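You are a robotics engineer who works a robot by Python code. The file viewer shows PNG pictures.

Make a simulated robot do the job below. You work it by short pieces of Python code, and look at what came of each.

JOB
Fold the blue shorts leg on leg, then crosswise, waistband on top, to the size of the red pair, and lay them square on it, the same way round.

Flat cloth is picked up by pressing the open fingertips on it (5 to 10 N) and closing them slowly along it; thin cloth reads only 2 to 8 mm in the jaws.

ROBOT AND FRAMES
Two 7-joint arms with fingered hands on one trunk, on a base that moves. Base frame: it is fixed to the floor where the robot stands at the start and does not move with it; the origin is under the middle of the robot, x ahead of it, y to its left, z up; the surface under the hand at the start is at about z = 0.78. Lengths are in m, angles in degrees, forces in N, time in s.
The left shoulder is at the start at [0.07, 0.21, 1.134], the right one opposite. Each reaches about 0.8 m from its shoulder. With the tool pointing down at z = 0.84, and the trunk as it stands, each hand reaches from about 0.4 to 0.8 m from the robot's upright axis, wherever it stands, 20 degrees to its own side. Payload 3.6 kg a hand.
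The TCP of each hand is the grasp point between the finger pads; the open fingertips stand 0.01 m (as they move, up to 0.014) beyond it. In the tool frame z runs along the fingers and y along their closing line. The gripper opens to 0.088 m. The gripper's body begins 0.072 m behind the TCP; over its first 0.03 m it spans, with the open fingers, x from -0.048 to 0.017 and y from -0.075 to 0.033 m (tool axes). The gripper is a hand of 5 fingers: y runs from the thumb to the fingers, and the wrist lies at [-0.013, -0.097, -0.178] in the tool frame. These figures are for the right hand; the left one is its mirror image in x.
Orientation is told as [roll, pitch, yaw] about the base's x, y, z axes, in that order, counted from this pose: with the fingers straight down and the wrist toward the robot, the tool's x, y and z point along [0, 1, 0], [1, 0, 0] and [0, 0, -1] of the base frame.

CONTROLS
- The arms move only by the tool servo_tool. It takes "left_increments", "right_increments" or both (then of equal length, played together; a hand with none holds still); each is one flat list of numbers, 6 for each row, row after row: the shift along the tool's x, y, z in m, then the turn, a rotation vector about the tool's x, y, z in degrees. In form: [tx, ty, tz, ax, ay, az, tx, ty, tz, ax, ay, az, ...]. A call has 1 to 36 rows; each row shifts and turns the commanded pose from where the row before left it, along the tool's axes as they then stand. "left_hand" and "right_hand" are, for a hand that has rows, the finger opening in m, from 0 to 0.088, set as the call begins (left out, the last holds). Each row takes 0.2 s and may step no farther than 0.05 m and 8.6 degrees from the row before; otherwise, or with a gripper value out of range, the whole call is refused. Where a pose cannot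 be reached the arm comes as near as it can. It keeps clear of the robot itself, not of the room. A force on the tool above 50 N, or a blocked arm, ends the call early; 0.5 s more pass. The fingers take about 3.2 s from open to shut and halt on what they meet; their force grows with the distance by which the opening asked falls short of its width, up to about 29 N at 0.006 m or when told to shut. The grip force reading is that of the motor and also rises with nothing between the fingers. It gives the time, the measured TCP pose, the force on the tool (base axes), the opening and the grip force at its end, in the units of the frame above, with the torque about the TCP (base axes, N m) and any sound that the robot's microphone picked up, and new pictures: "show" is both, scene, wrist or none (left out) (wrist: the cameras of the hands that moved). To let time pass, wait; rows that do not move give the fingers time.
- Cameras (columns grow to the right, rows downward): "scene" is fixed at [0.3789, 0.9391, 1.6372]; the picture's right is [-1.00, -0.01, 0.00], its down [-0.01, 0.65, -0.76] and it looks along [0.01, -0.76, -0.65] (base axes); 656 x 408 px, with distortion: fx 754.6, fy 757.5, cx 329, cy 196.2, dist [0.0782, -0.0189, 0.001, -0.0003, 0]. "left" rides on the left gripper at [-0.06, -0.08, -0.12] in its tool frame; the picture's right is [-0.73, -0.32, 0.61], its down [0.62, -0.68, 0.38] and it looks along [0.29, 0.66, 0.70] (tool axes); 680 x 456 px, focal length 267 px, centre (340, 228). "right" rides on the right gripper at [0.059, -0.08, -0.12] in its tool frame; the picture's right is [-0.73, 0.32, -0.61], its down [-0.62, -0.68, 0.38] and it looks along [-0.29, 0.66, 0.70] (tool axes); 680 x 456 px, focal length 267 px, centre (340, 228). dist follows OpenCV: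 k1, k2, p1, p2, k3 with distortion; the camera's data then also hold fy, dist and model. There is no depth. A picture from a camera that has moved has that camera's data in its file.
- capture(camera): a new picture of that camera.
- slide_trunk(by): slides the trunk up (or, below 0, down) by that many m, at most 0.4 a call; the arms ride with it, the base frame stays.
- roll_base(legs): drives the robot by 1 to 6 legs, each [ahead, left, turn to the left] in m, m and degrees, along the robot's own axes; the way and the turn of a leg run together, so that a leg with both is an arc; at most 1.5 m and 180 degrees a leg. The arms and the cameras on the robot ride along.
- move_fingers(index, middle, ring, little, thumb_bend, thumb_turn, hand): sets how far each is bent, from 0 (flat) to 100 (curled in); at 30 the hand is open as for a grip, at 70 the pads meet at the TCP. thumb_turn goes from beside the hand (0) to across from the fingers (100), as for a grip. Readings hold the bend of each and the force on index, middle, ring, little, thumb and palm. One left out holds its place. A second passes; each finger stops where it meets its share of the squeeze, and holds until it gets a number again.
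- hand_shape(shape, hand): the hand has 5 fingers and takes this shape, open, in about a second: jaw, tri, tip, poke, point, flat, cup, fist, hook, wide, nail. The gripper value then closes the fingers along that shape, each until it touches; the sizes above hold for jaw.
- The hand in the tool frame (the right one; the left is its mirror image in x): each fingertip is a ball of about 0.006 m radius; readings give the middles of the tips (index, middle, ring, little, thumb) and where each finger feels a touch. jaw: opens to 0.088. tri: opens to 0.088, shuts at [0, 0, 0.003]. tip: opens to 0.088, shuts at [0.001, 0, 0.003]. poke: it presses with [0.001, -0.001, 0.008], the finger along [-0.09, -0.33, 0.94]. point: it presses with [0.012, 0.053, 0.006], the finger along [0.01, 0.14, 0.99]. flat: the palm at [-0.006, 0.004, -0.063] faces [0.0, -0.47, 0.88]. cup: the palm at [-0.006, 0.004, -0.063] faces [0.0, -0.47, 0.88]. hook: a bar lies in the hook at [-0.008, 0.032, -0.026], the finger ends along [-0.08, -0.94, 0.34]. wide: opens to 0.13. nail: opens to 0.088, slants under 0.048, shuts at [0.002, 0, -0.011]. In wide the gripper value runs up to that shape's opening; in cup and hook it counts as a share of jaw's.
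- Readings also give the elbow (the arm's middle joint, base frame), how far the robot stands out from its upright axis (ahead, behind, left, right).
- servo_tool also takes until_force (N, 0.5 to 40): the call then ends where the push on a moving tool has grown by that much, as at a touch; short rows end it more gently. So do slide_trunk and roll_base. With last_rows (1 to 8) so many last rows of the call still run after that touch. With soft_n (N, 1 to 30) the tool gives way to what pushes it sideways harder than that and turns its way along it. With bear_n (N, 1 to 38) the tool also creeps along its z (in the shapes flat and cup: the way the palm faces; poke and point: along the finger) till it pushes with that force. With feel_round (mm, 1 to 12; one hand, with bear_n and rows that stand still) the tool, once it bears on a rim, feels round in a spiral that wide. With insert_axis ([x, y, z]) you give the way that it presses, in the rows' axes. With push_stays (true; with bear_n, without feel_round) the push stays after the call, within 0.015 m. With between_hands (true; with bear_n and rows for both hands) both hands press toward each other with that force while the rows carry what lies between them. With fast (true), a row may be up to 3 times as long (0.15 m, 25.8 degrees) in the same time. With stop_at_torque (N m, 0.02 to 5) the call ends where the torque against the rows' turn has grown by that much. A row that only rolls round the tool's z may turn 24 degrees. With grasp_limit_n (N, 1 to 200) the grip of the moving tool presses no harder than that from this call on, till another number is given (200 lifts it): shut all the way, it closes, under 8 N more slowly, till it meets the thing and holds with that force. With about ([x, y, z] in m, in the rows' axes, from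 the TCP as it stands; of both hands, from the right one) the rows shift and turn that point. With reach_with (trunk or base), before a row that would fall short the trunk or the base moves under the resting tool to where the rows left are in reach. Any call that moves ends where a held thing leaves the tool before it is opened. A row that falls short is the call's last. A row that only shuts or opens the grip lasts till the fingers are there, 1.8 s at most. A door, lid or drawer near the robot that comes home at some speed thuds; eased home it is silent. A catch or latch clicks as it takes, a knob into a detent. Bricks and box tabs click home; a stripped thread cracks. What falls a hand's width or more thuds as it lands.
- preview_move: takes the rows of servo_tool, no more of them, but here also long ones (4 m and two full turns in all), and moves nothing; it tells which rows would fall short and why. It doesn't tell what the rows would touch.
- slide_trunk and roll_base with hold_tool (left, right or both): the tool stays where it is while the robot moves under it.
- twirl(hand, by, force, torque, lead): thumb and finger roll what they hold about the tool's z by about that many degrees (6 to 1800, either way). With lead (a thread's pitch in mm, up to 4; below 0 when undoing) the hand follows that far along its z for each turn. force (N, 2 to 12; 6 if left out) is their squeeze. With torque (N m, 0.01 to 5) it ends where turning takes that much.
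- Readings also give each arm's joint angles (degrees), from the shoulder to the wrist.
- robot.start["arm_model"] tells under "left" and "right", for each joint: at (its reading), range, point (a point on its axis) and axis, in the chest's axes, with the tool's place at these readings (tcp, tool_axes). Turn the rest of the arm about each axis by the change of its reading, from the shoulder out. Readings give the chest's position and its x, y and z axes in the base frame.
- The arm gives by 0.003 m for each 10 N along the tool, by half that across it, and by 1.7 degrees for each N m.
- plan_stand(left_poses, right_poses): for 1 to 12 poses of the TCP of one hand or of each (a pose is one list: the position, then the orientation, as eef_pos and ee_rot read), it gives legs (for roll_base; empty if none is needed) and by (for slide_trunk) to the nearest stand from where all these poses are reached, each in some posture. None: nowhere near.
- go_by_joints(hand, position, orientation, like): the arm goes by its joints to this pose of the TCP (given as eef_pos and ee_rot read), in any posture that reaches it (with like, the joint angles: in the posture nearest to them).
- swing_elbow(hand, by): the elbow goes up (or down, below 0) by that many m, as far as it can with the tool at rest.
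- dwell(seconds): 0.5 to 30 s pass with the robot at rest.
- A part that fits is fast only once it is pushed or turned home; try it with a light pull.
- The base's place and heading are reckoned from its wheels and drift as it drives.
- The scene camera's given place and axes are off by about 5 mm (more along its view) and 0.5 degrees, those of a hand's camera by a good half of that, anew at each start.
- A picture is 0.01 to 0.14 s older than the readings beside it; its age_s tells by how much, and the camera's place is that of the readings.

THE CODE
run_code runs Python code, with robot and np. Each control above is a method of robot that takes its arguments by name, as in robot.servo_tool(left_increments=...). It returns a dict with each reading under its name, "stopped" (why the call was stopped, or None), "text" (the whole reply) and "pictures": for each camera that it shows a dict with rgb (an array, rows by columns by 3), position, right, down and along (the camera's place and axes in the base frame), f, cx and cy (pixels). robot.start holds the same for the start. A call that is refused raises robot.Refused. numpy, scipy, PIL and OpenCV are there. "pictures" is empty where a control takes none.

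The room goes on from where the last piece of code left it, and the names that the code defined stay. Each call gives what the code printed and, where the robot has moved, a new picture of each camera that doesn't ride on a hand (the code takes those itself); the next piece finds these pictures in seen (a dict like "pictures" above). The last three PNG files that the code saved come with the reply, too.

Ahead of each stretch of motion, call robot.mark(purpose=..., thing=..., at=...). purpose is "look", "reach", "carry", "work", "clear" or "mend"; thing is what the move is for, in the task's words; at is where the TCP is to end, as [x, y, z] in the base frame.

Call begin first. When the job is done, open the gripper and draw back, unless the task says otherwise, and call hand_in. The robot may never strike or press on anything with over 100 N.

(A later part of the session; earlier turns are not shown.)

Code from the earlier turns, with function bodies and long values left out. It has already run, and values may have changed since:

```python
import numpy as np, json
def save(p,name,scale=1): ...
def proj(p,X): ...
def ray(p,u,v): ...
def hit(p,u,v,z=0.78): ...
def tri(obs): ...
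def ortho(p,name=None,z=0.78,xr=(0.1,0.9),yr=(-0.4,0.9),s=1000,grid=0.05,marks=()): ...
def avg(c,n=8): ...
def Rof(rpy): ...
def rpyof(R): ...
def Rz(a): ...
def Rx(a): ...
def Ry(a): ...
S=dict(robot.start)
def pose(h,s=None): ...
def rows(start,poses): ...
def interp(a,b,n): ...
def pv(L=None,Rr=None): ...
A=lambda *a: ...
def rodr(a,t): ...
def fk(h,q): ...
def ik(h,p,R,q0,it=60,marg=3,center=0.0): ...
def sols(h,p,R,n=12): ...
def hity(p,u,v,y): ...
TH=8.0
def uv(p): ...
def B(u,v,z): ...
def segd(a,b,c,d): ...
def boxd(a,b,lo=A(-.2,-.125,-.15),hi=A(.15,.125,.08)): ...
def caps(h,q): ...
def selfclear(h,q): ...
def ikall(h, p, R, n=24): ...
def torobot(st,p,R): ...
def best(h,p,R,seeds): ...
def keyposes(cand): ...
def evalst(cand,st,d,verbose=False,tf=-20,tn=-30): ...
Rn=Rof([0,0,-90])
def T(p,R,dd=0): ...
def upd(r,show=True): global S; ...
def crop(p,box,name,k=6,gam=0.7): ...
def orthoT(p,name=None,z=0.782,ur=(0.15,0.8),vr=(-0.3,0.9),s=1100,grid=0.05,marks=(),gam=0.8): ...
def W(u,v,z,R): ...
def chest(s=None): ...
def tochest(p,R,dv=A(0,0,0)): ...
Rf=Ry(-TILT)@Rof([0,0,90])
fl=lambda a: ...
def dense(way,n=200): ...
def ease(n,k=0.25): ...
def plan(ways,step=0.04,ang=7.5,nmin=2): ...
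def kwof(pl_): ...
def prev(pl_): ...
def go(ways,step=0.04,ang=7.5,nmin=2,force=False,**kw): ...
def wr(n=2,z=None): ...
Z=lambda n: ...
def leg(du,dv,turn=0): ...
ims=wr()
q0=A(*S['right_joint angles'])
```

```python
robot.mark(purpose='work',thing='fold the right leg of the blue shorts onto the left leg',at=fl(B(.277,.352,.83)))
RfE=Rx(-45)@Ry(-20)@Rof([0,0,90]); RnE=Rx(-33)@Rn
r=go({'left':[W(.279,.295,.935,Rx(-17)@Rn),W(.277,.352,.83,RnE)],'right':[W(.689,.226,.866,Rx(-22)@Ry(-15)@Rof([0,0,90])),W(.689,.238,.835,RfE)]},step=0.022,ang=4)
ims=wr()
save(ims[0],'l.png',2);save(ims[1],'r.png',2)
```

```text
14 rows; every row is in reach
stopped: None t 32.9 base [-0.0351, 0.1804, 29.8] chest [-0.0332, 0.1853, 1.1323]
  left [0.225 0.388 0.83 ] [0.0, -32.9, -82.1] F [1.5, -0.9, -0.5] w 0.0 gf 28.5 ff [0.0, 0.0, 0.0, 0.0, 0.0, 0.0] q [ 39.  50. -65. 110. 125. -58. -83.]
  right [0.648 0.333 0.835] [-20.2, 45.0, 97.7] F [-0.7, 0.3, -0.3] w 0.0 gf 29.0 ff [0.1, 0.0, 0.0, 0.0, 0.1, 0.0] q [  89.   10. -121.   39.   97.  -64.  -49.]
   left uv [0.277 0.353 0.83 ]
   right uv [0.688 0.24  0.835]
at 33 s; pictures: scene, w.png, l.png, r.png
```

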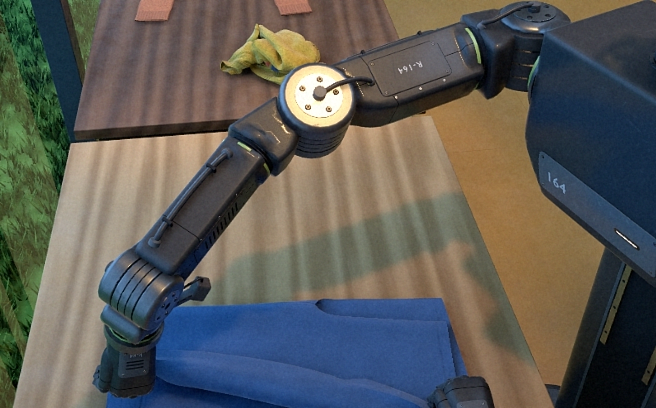

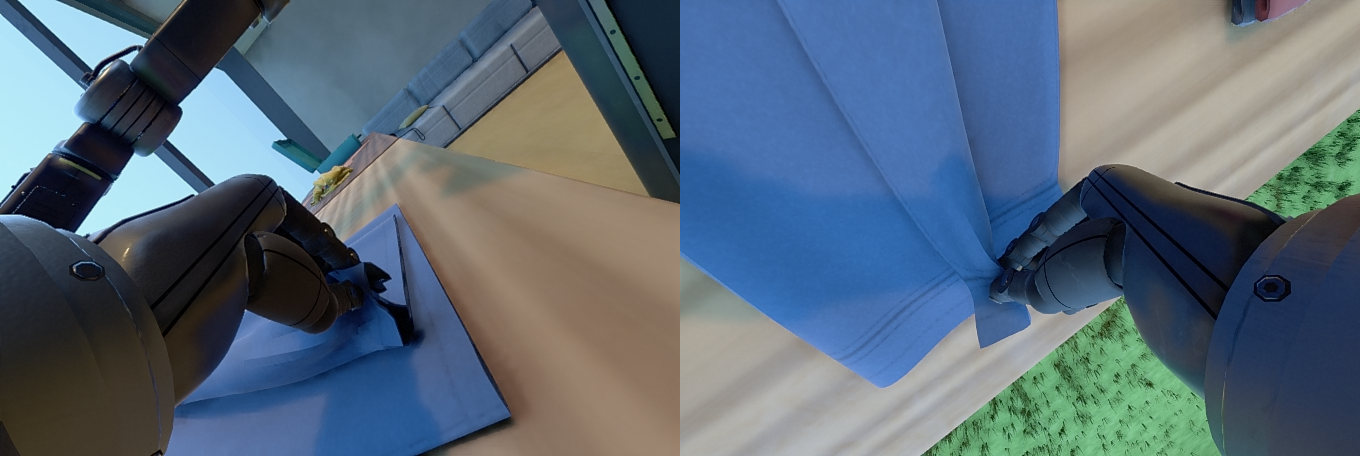

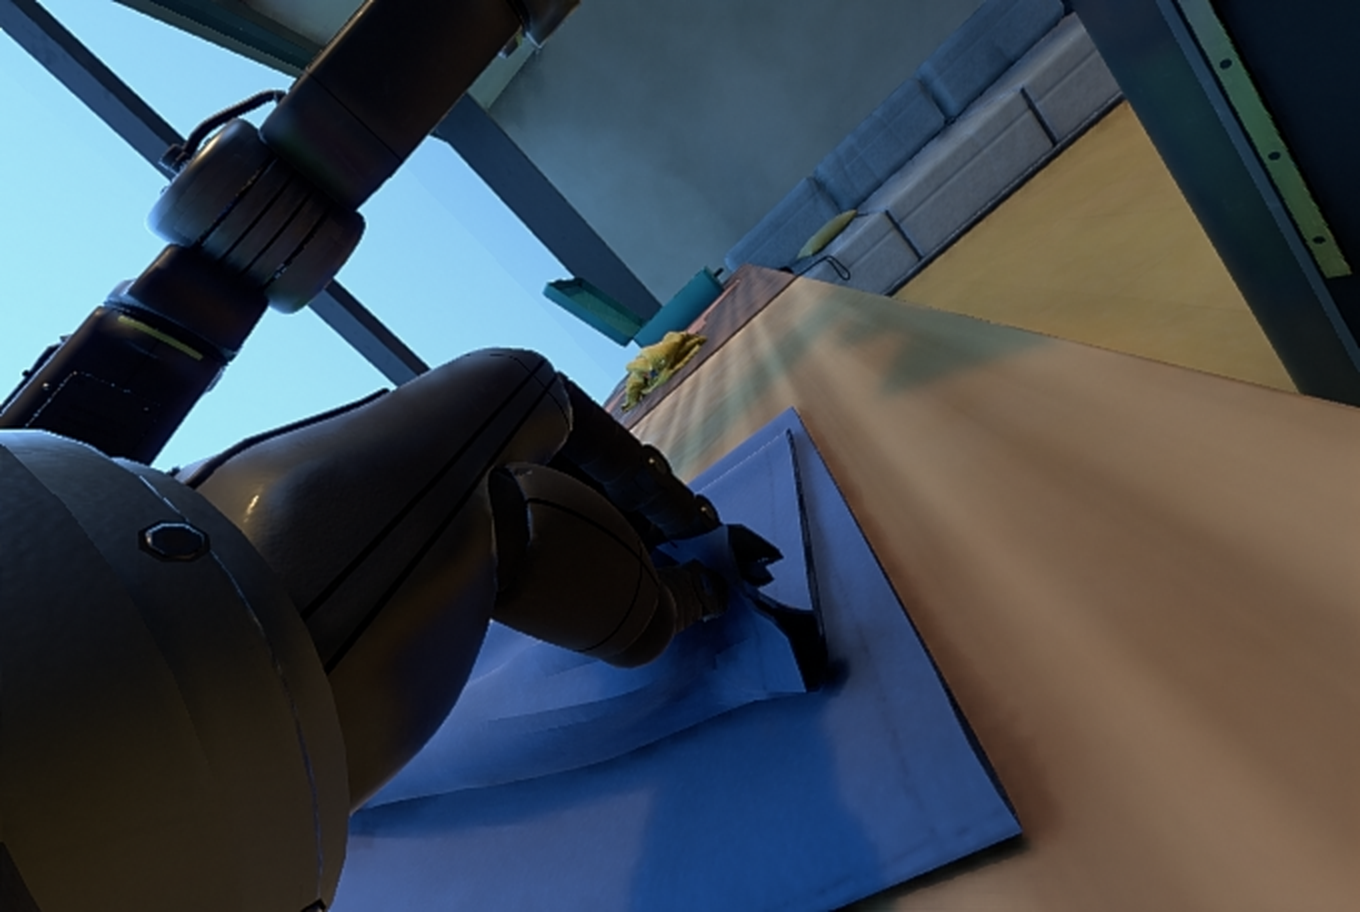

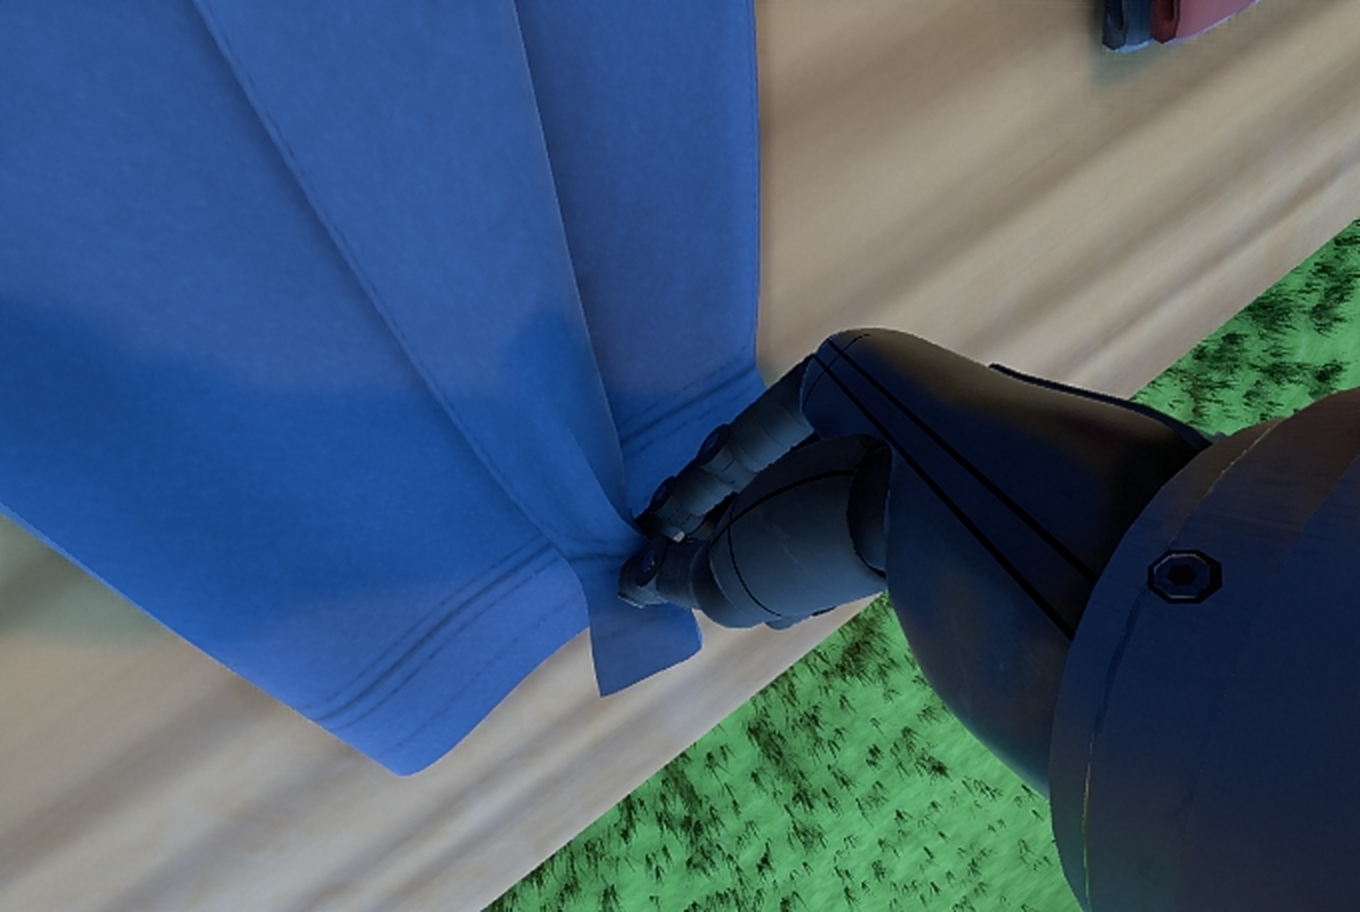

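```python
sc=avg('scene',6)
orthoT(sc,'o.png',z=0.79,ur=(0.18,0.8),vr=(0.0,0.45),s=1600)
orthoT(ims[1],'o2.png',z=0.79,ur=(0.4,0.8),vr=(0.0,0.55),s=1600)
orthoT(ims[0],'o3.png',z=0.787,ur=(0.15,0.5),vr=(0.0,0.55),s=1600)
```

```text
at 33 s; pictures: o.png, o2.png, o3.png
```

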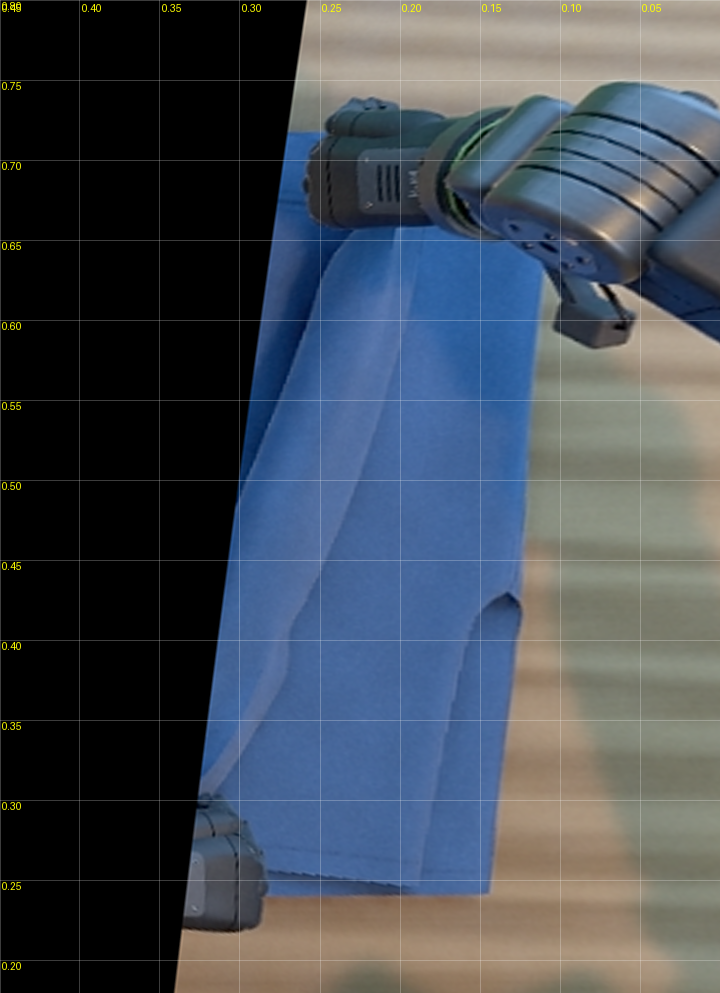

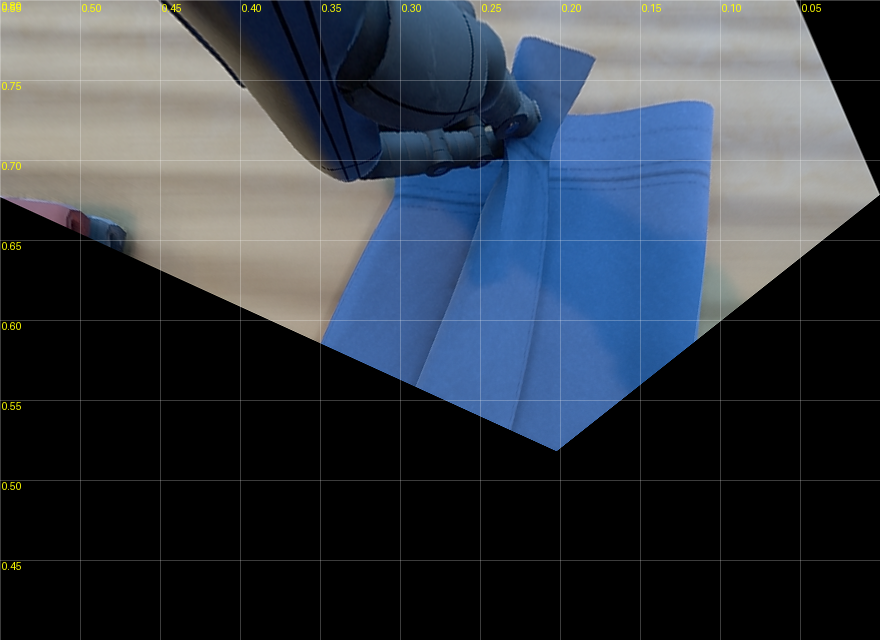

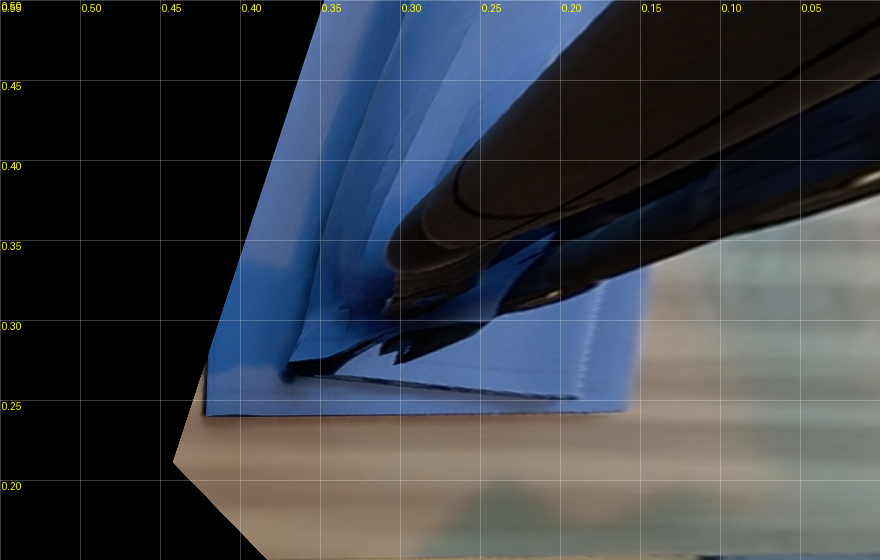

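```python
robot.mark(purpose='mend',thing='line up the upper leg of the blue shorts with the lower leg',at=fl(B(.272,.158,1.0)))
RfM=Rx(-30)@Ry(-15)@Rof([0,0,90]); RnM=Rx(-10)@Rn
r=go({'left':[W(.275,.285,.925,Rx(-22)@Rn),W(.273,.215,.992,Rx(-14)@Rn),W(.272,.158,1.003,RnM)],'right':[W(.689,.215,.868,Rx(-38)@Ry(-18)@Rof([0,0,90])),W(.689,.175,.897,RfM)]},step=0.025,ang=4)
ims=wr()
save(ims[0],'l.png',2)
orthoT(ims[0],'o3.png',z=0.787,ur=(0.15,0.5),vr=(0.0,0.55),s=1600)
```

```text
14 rows; every row is in reach
stopped: None t 36.2 base [-0.0351, 0.1804, 29.8] chest [-0.0321, 0.1838, 1.1322]
  left [0.248 0.194 1.003] [-0.3, -10.1, -82.1] F [0.7, -0.1, -1.3] w 0.0 gf 28.7 ff [0.0, 0.1, 0.1, 0.0, 0.0, 0.0] q [ 80.  14. -76. 124.  92. -58.  -4.]
  right [0.659 0.268 0.896] [-15.2, 30.3, 98.1] F [0.0, 0.5, 0.3] w 0.0 gf 28.4 ff [0.0, 0.0, 0.1, 0.1, 0.0, 0.0] q [  99.   32. -116.   61.  103.  -62.  -50.]
   left uv [0.273 0.157 1.003]
   right uv [0.69  0.173 0.896]
at 37 s; pictures: scene, w.png, l.png, o3.png
```

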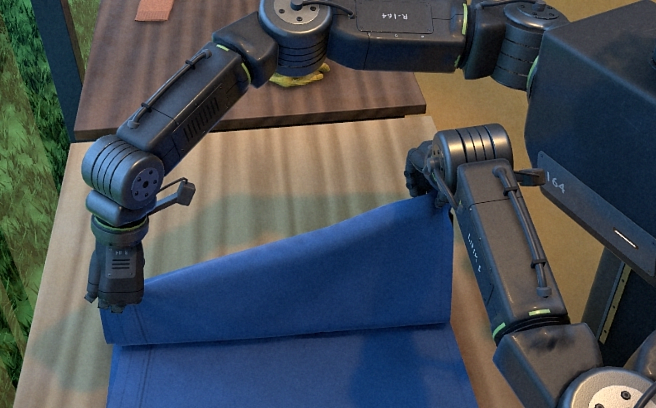

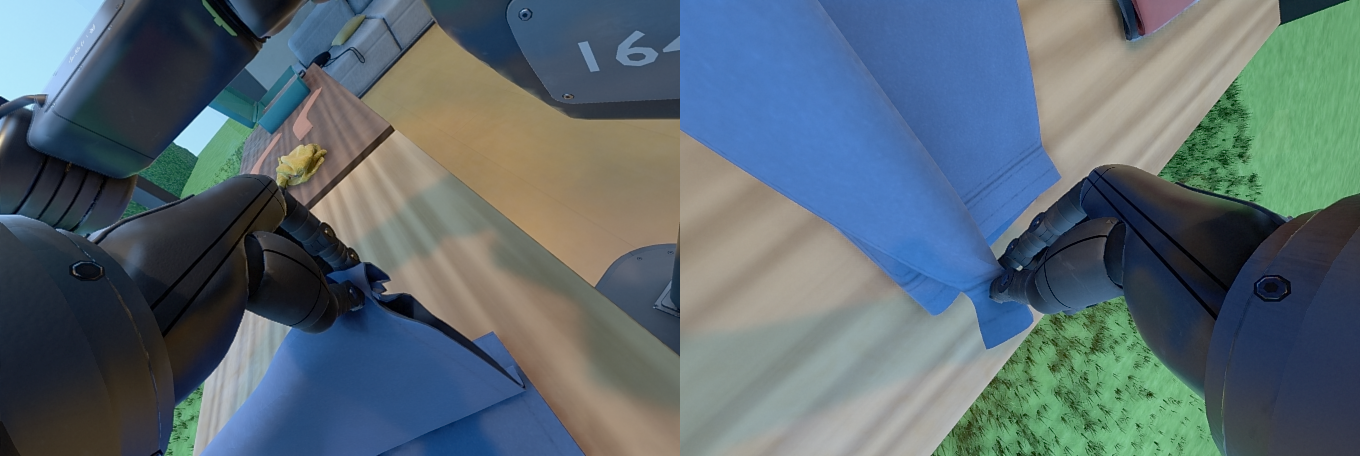

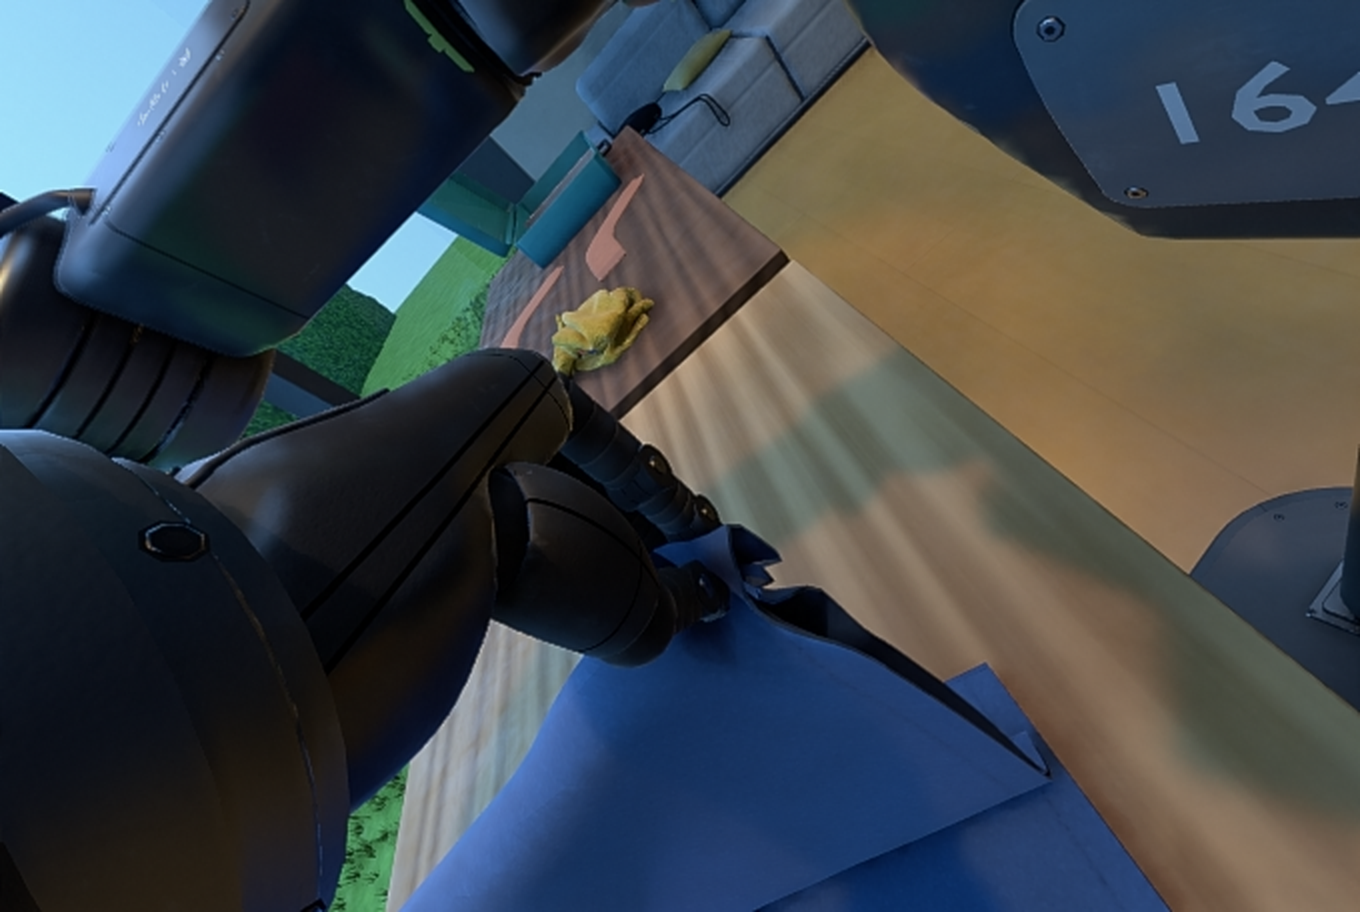

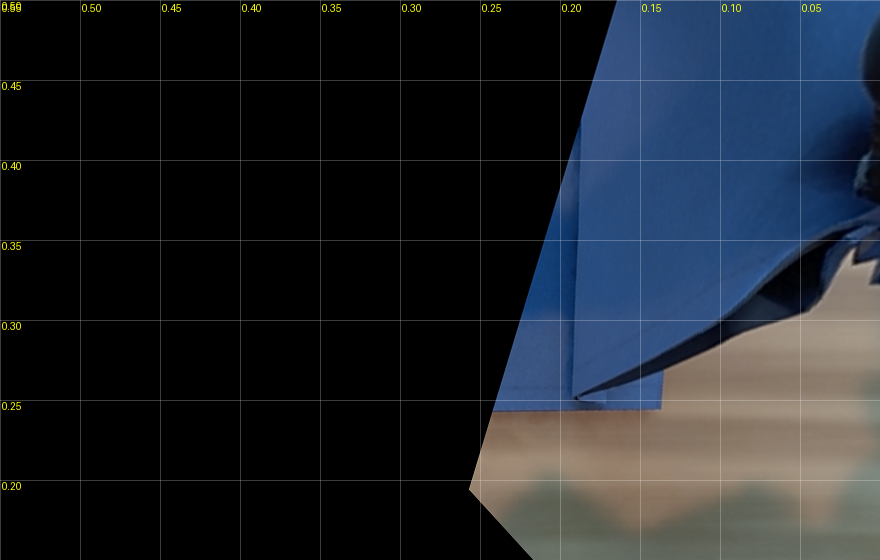

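```python
robot.mark(purpose='mend',thing='line up the upper leg of the blue shorts with the lower leg',at=fl(B(.272,.128,1.022)))
r=go({'left':[W(.272,.148,1.02,Rx(-13)@Rn),W(.272,.128,1.023,Rx(-16)@Rn)],'right':[W(.689,.155,.912,RfM),W(.689,.135,.918,RfM)]},step=0.015,ang=4)
ims=wr()
orthoT(ims[0],'o3.png',z=0.787,ur=(0.15,0.5),vr=(0.0,0.35),s=2000)
sc=avg('scene',3); save(sc,'s.png',2)
```

```text
4 rows; every row is in reach
stopped: None t 38.5 base [-0.0351, 0.1804, 29.8] chest [-0.0321, 0.1833, 1.1322]
  left [0.252 0.165 1.023] [0.3, -15.9, -81.9] F [0.8, 0.1, -0.8] w 0.0 gf 28.7 ff [0.1, 0.1, 0.0, 0.1, 0.0, 0.0] q [ 80.  11. -74. 124.  89. -54.  -1.]
  right [0.664 0.23  0.918] [-14.5, 29.8, 98.5] F [0.4, 0.3, -0.3] w 0.0 gf 28.5 ff [0.0, 0.0, 0.0, 0.0, 0.1, 0.0] q [ 102.   38. -115.   66.  103.  -64.  -52.]
   left uv [0.272 0.128 1.023]
   right uv [0.689 0.135 0.918]
at 41 s; pictures: scene, w.png, o3.png, s.png
```

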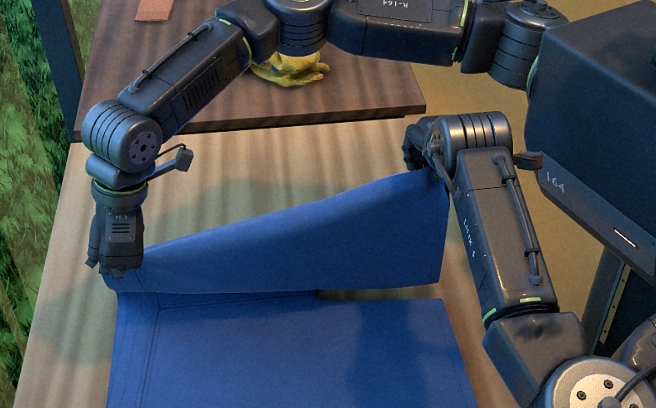

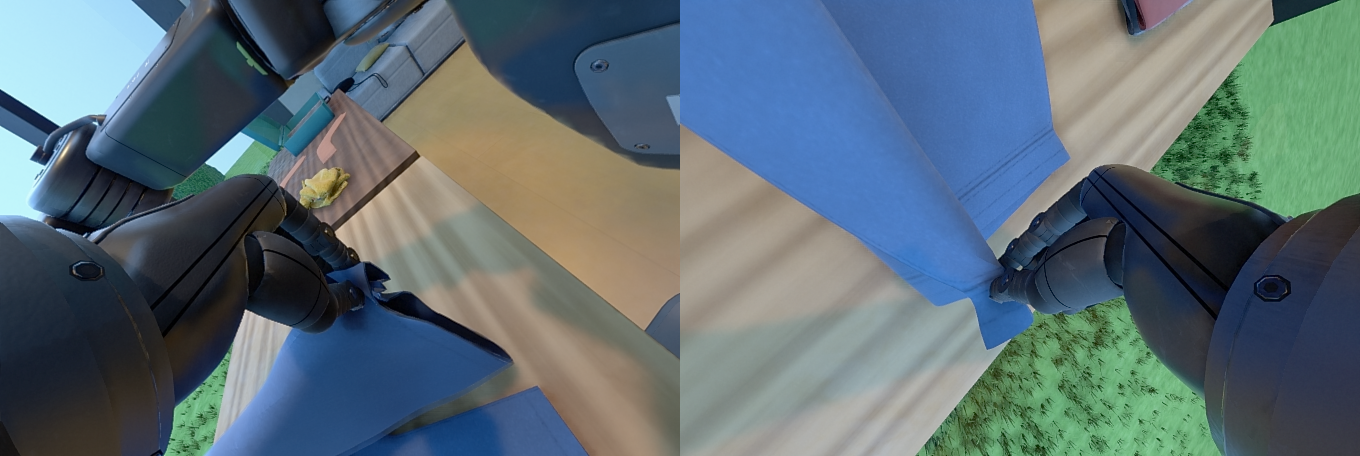

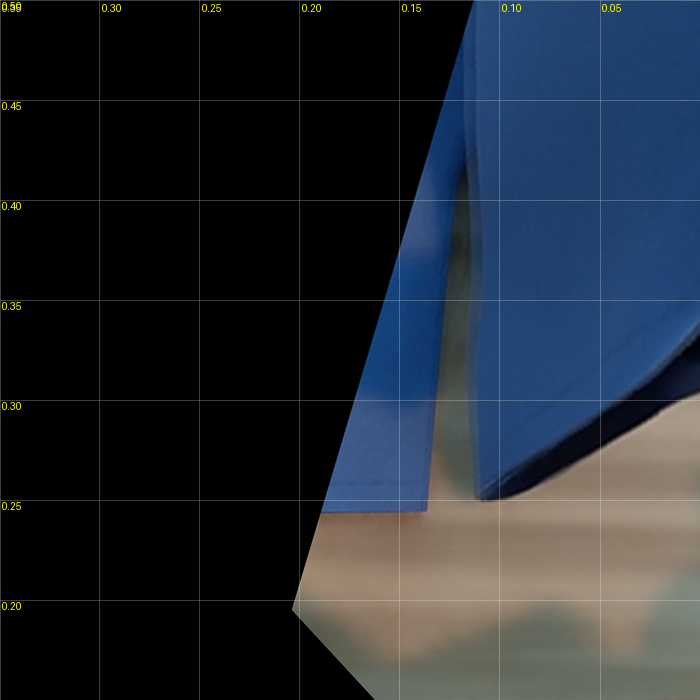

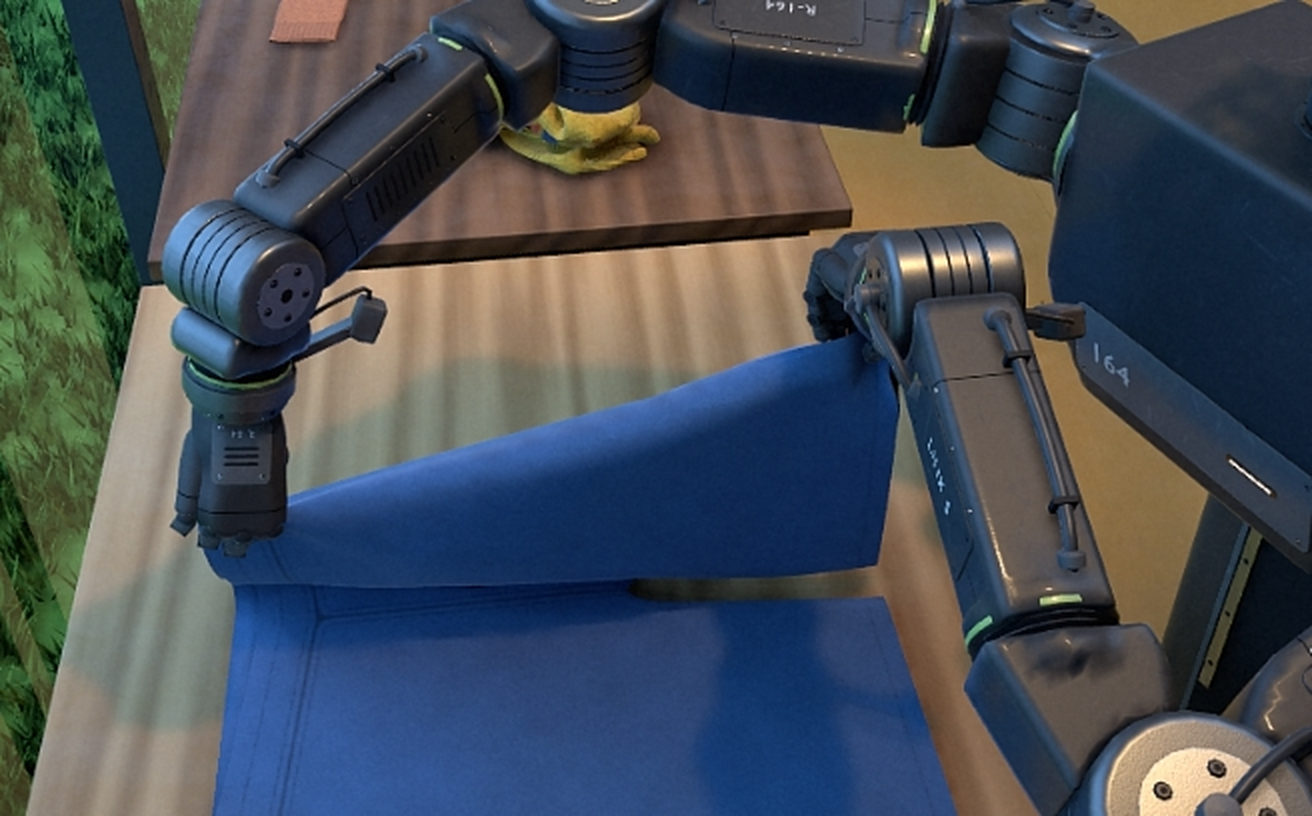

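```python
crop(ims[0],(460,320,580,420),'z.png',k=8,gam=0.5)
crop(sc,(400,250,470,320),'z2.png',k=8,gam=0.5)
X,e=tri([(ims[0],512,361),(sc,438.5,282.5)]); print(uv(X),e)
X,e=tri([(ims[0],538,386),(sc,443,298.5)]); print(uv(X),e)
```

```text
[0.245 0.119 0.801] [array([6.5, 1.8]), array([-2.9, -2.2])]
[0.241 0.14  0.786] [array([5.4, 1.4]), array([-2.4, -1.5])]
at 41 s; pictures: z.png, z2.png
```

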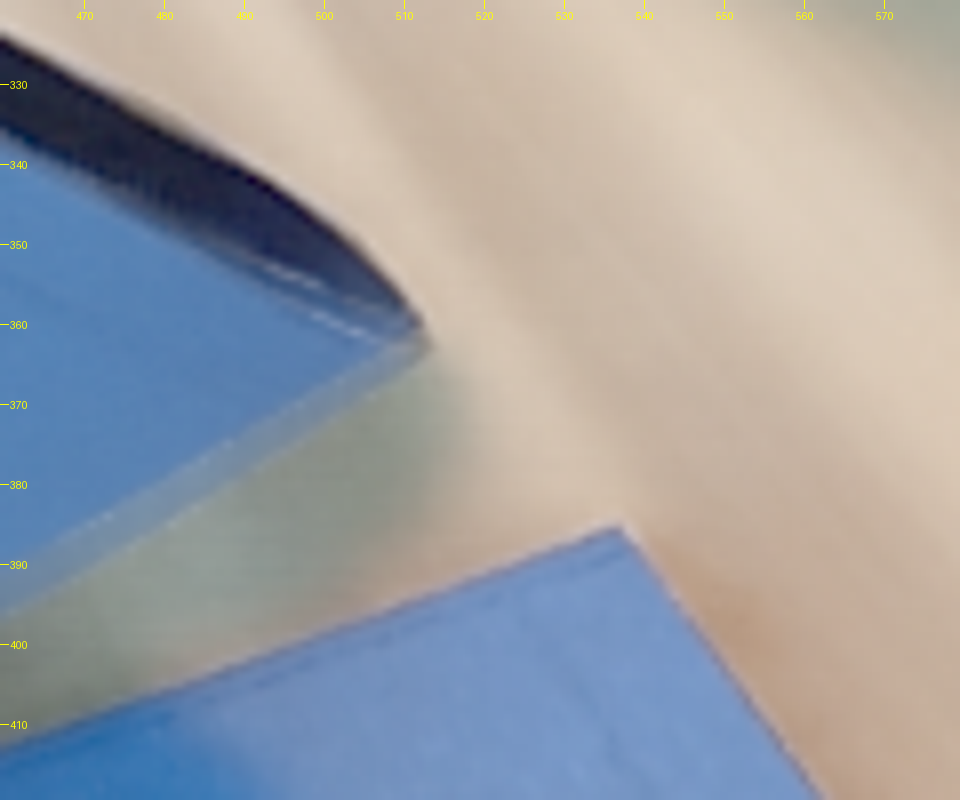

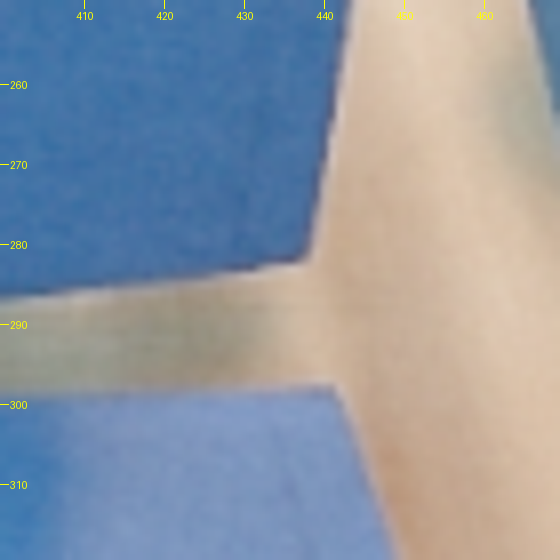

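```python
robot.mark(purpose='work',thing='fold the right leg of the blue shorts onto the left leg',at=fl(B(.269,.35,.828)))
r=go({'left':[W(.27,.15,1.003,Rx(-17)@Rn),W(.269,.195,.97,Rx(-21)@Rn),W(.269,.27,.905,Rx(-27)@Rn),W(.269,.35,.828,RnE)],
      'right':[W(.688,.16,.903,Rx(-33)@Ry(-16)@Rof([0,0,90])),W(.687,.20,.872,Rx(-39)@Ry(-18)@Rof([0,0,90])),W(.686,.24,.832,RfE)]},step=0.016,ang=4)
ims=wr()
sc=avg('scene',4)
orthoT(sc,'o.png',z=0.79,ur=(0.18,0.8),vr=(0.0,0.45),s=1600)
orthoT(ims[1],'o2.png',z=0.79,ur=(0.4,0.8),vr=(0.0,0.55),s=1600)
```

```text
22 rows; every row is in reach
stopped: None t 46.5 base [-0.0351, 0.1804, 29.8] chest [-0.0332, 0.1853, 1.1326]
  left [0.217 0.385 0.828] [-0.2, -33.1, -81.8] F [2.2, -1.0, -1.0] w 0.0 gf 29.1 ff [0.1, 0.0, 0.0, 0.1, 0.0, 0.1] q [ 38.  51. -65. 111. 125. -57. -84.]
  right [0.646 0.336 0.833] [-20.4, 44.8, 97.4] F [-1.3, -0.2, -0.1] w 0.0 gf 28.7 ff [0.0, 0.1, 0.0, 0.0, 0.1, 0.1] q [  89.   10. -120.   40.   96.  -65.  -48.]
   left uv [0.268 0.351 0.828]
   right uv [0.687 0.242 0.832]
at 51 s; pictures: scene, w.png, o.png, o2.png
```

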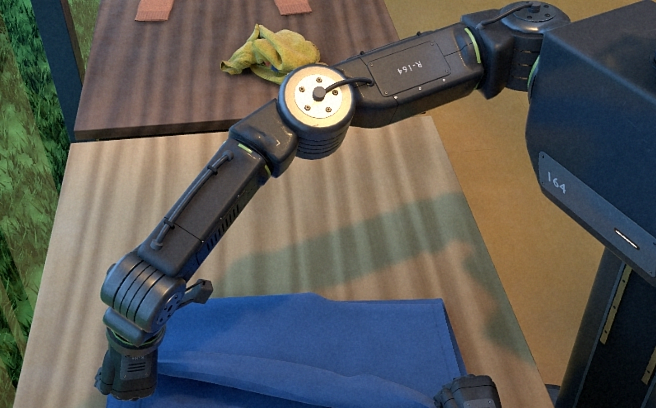

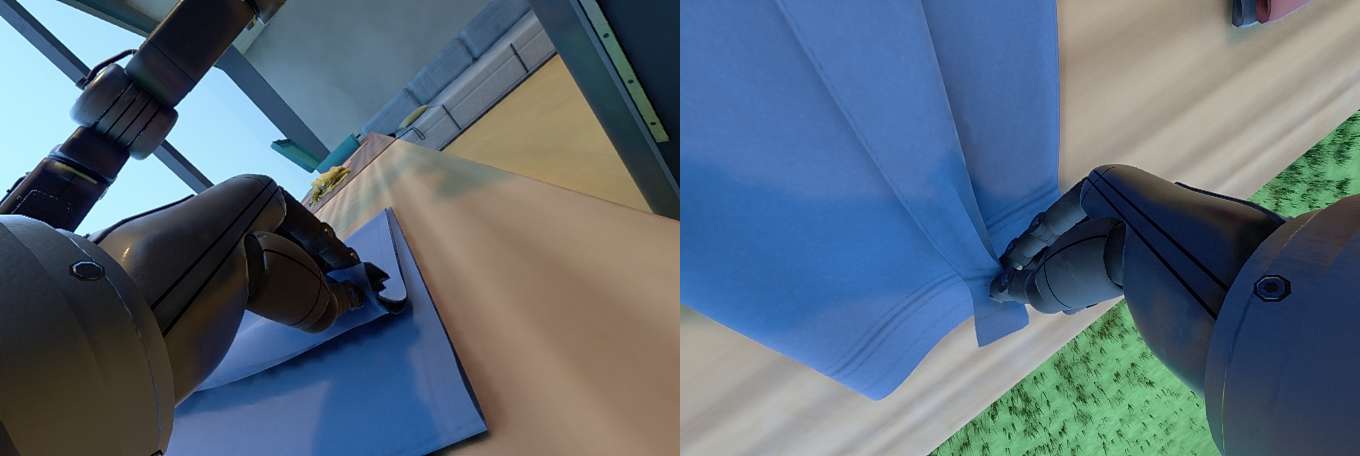

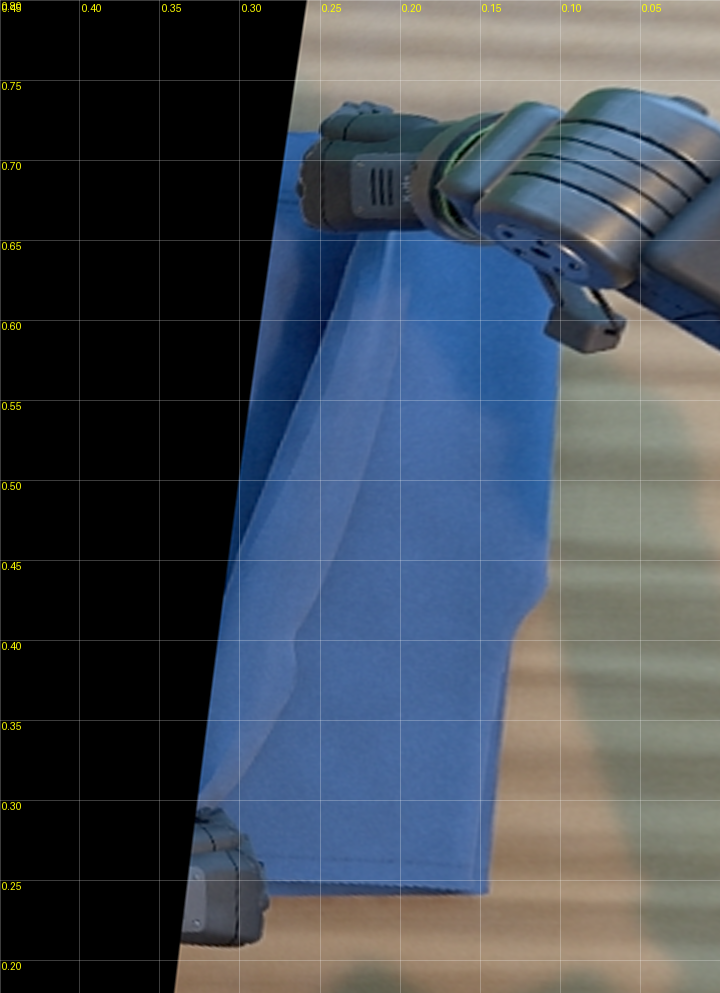

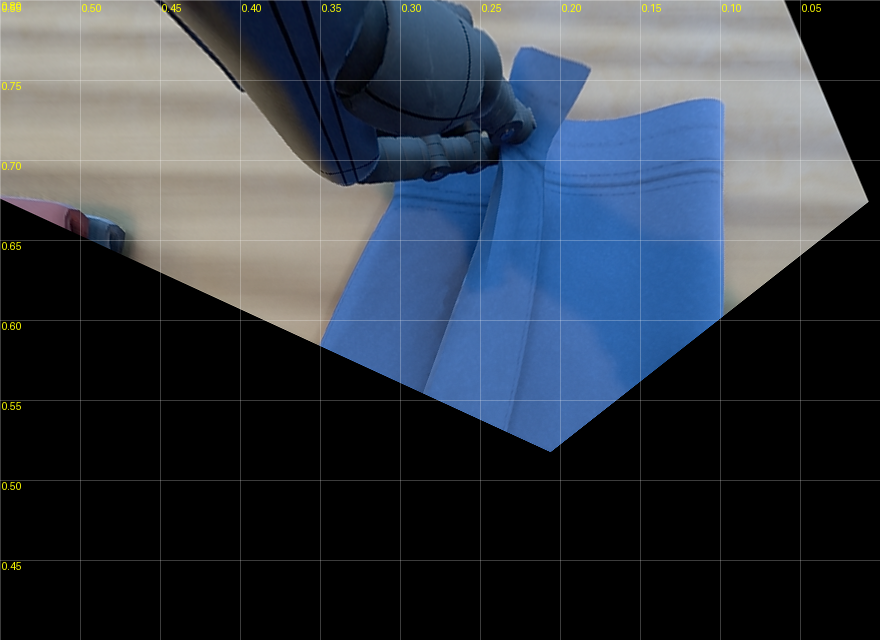

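```python
robot.mark(purpose='clear',thing='outer edge of the upper leg of the blue shorts',at=fl(B(.269,.36,.828)))
r=go({'left':[W(.268,.359,.826,RnE)],'right':[W(.686,.25,.83,Rx(-42)@Ry(-20)@Rof([0,0,90]))]},nmin=6,left_hand=0.04,right_hand=0.04)
ims=wr()
```

```text
6 rows; every row is in reach
stopped: None t 53.8 base [-0.0351, 0.1804, 29.8] chest [-0.0333, 0.1853, 1.1326]
  left [0.215 0.391 0.826] [0.3, -33.1, -82.1] F [0.0, -0.4, -0.3] w 0.0397 gf 0.0 ff [0.0, 0.0, 0.0, 0.0, 0.1, 0.0] q [ 37.  52. -65. 111. 125. -58. -85.]
  right [0.645 0.341 0.83 ] [-20.1, 42.4, 97.9] F [1.3, -0.6, 0.6] w 0.0399 gf 0.1 ff [0.1, 0.0, 0.0, 0.1, 0.0, 0.0] q [  88.   10. -119.   40.   96.  -63.  -48.]
   left uv [0.268 0.357 0.826]
   right uv [0.686 0.248 0.83 ]
at 54 s; pictures: scene, w.png
```

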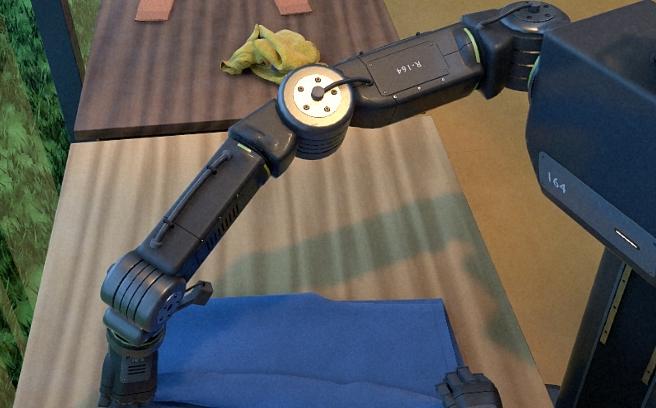

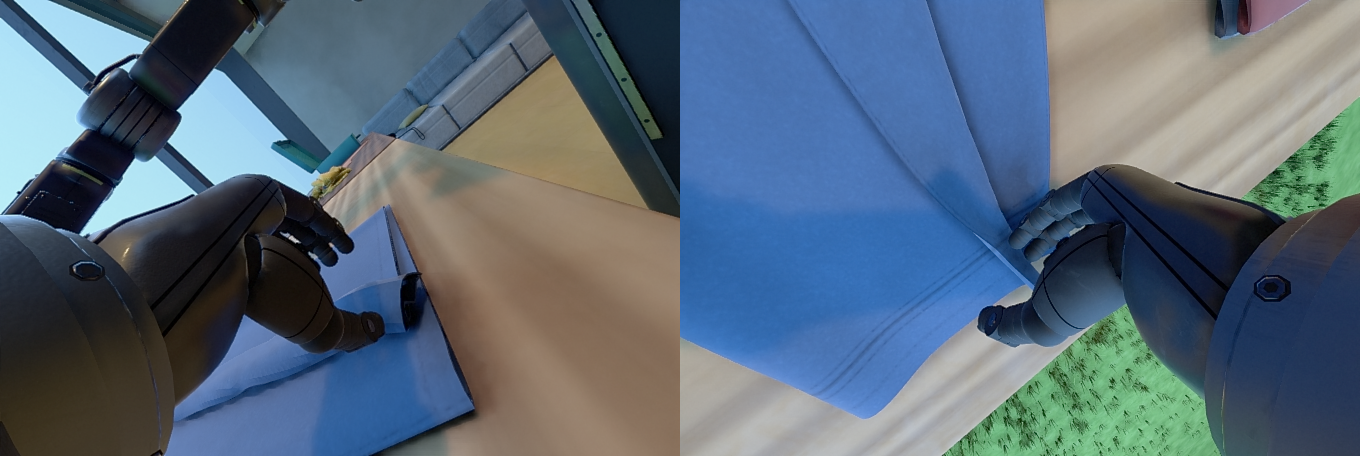

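```python
sc=avg('scene',6)
orthoT(sc,'o.png',z=0.793,ur=(0.18,0.8),vr=(0.0,0.45),s=1600)
orthoT(ims[1],'o2.png',z=0.793,ur=(0.4,0.8),vr=(0.0,0.55),s=1600)
crop(ims[0],(170,190,490,456),'z.png',k=4,gam=0.55)
```

```text
at 54 s; pictures: o.png, o2.png, z.png
```

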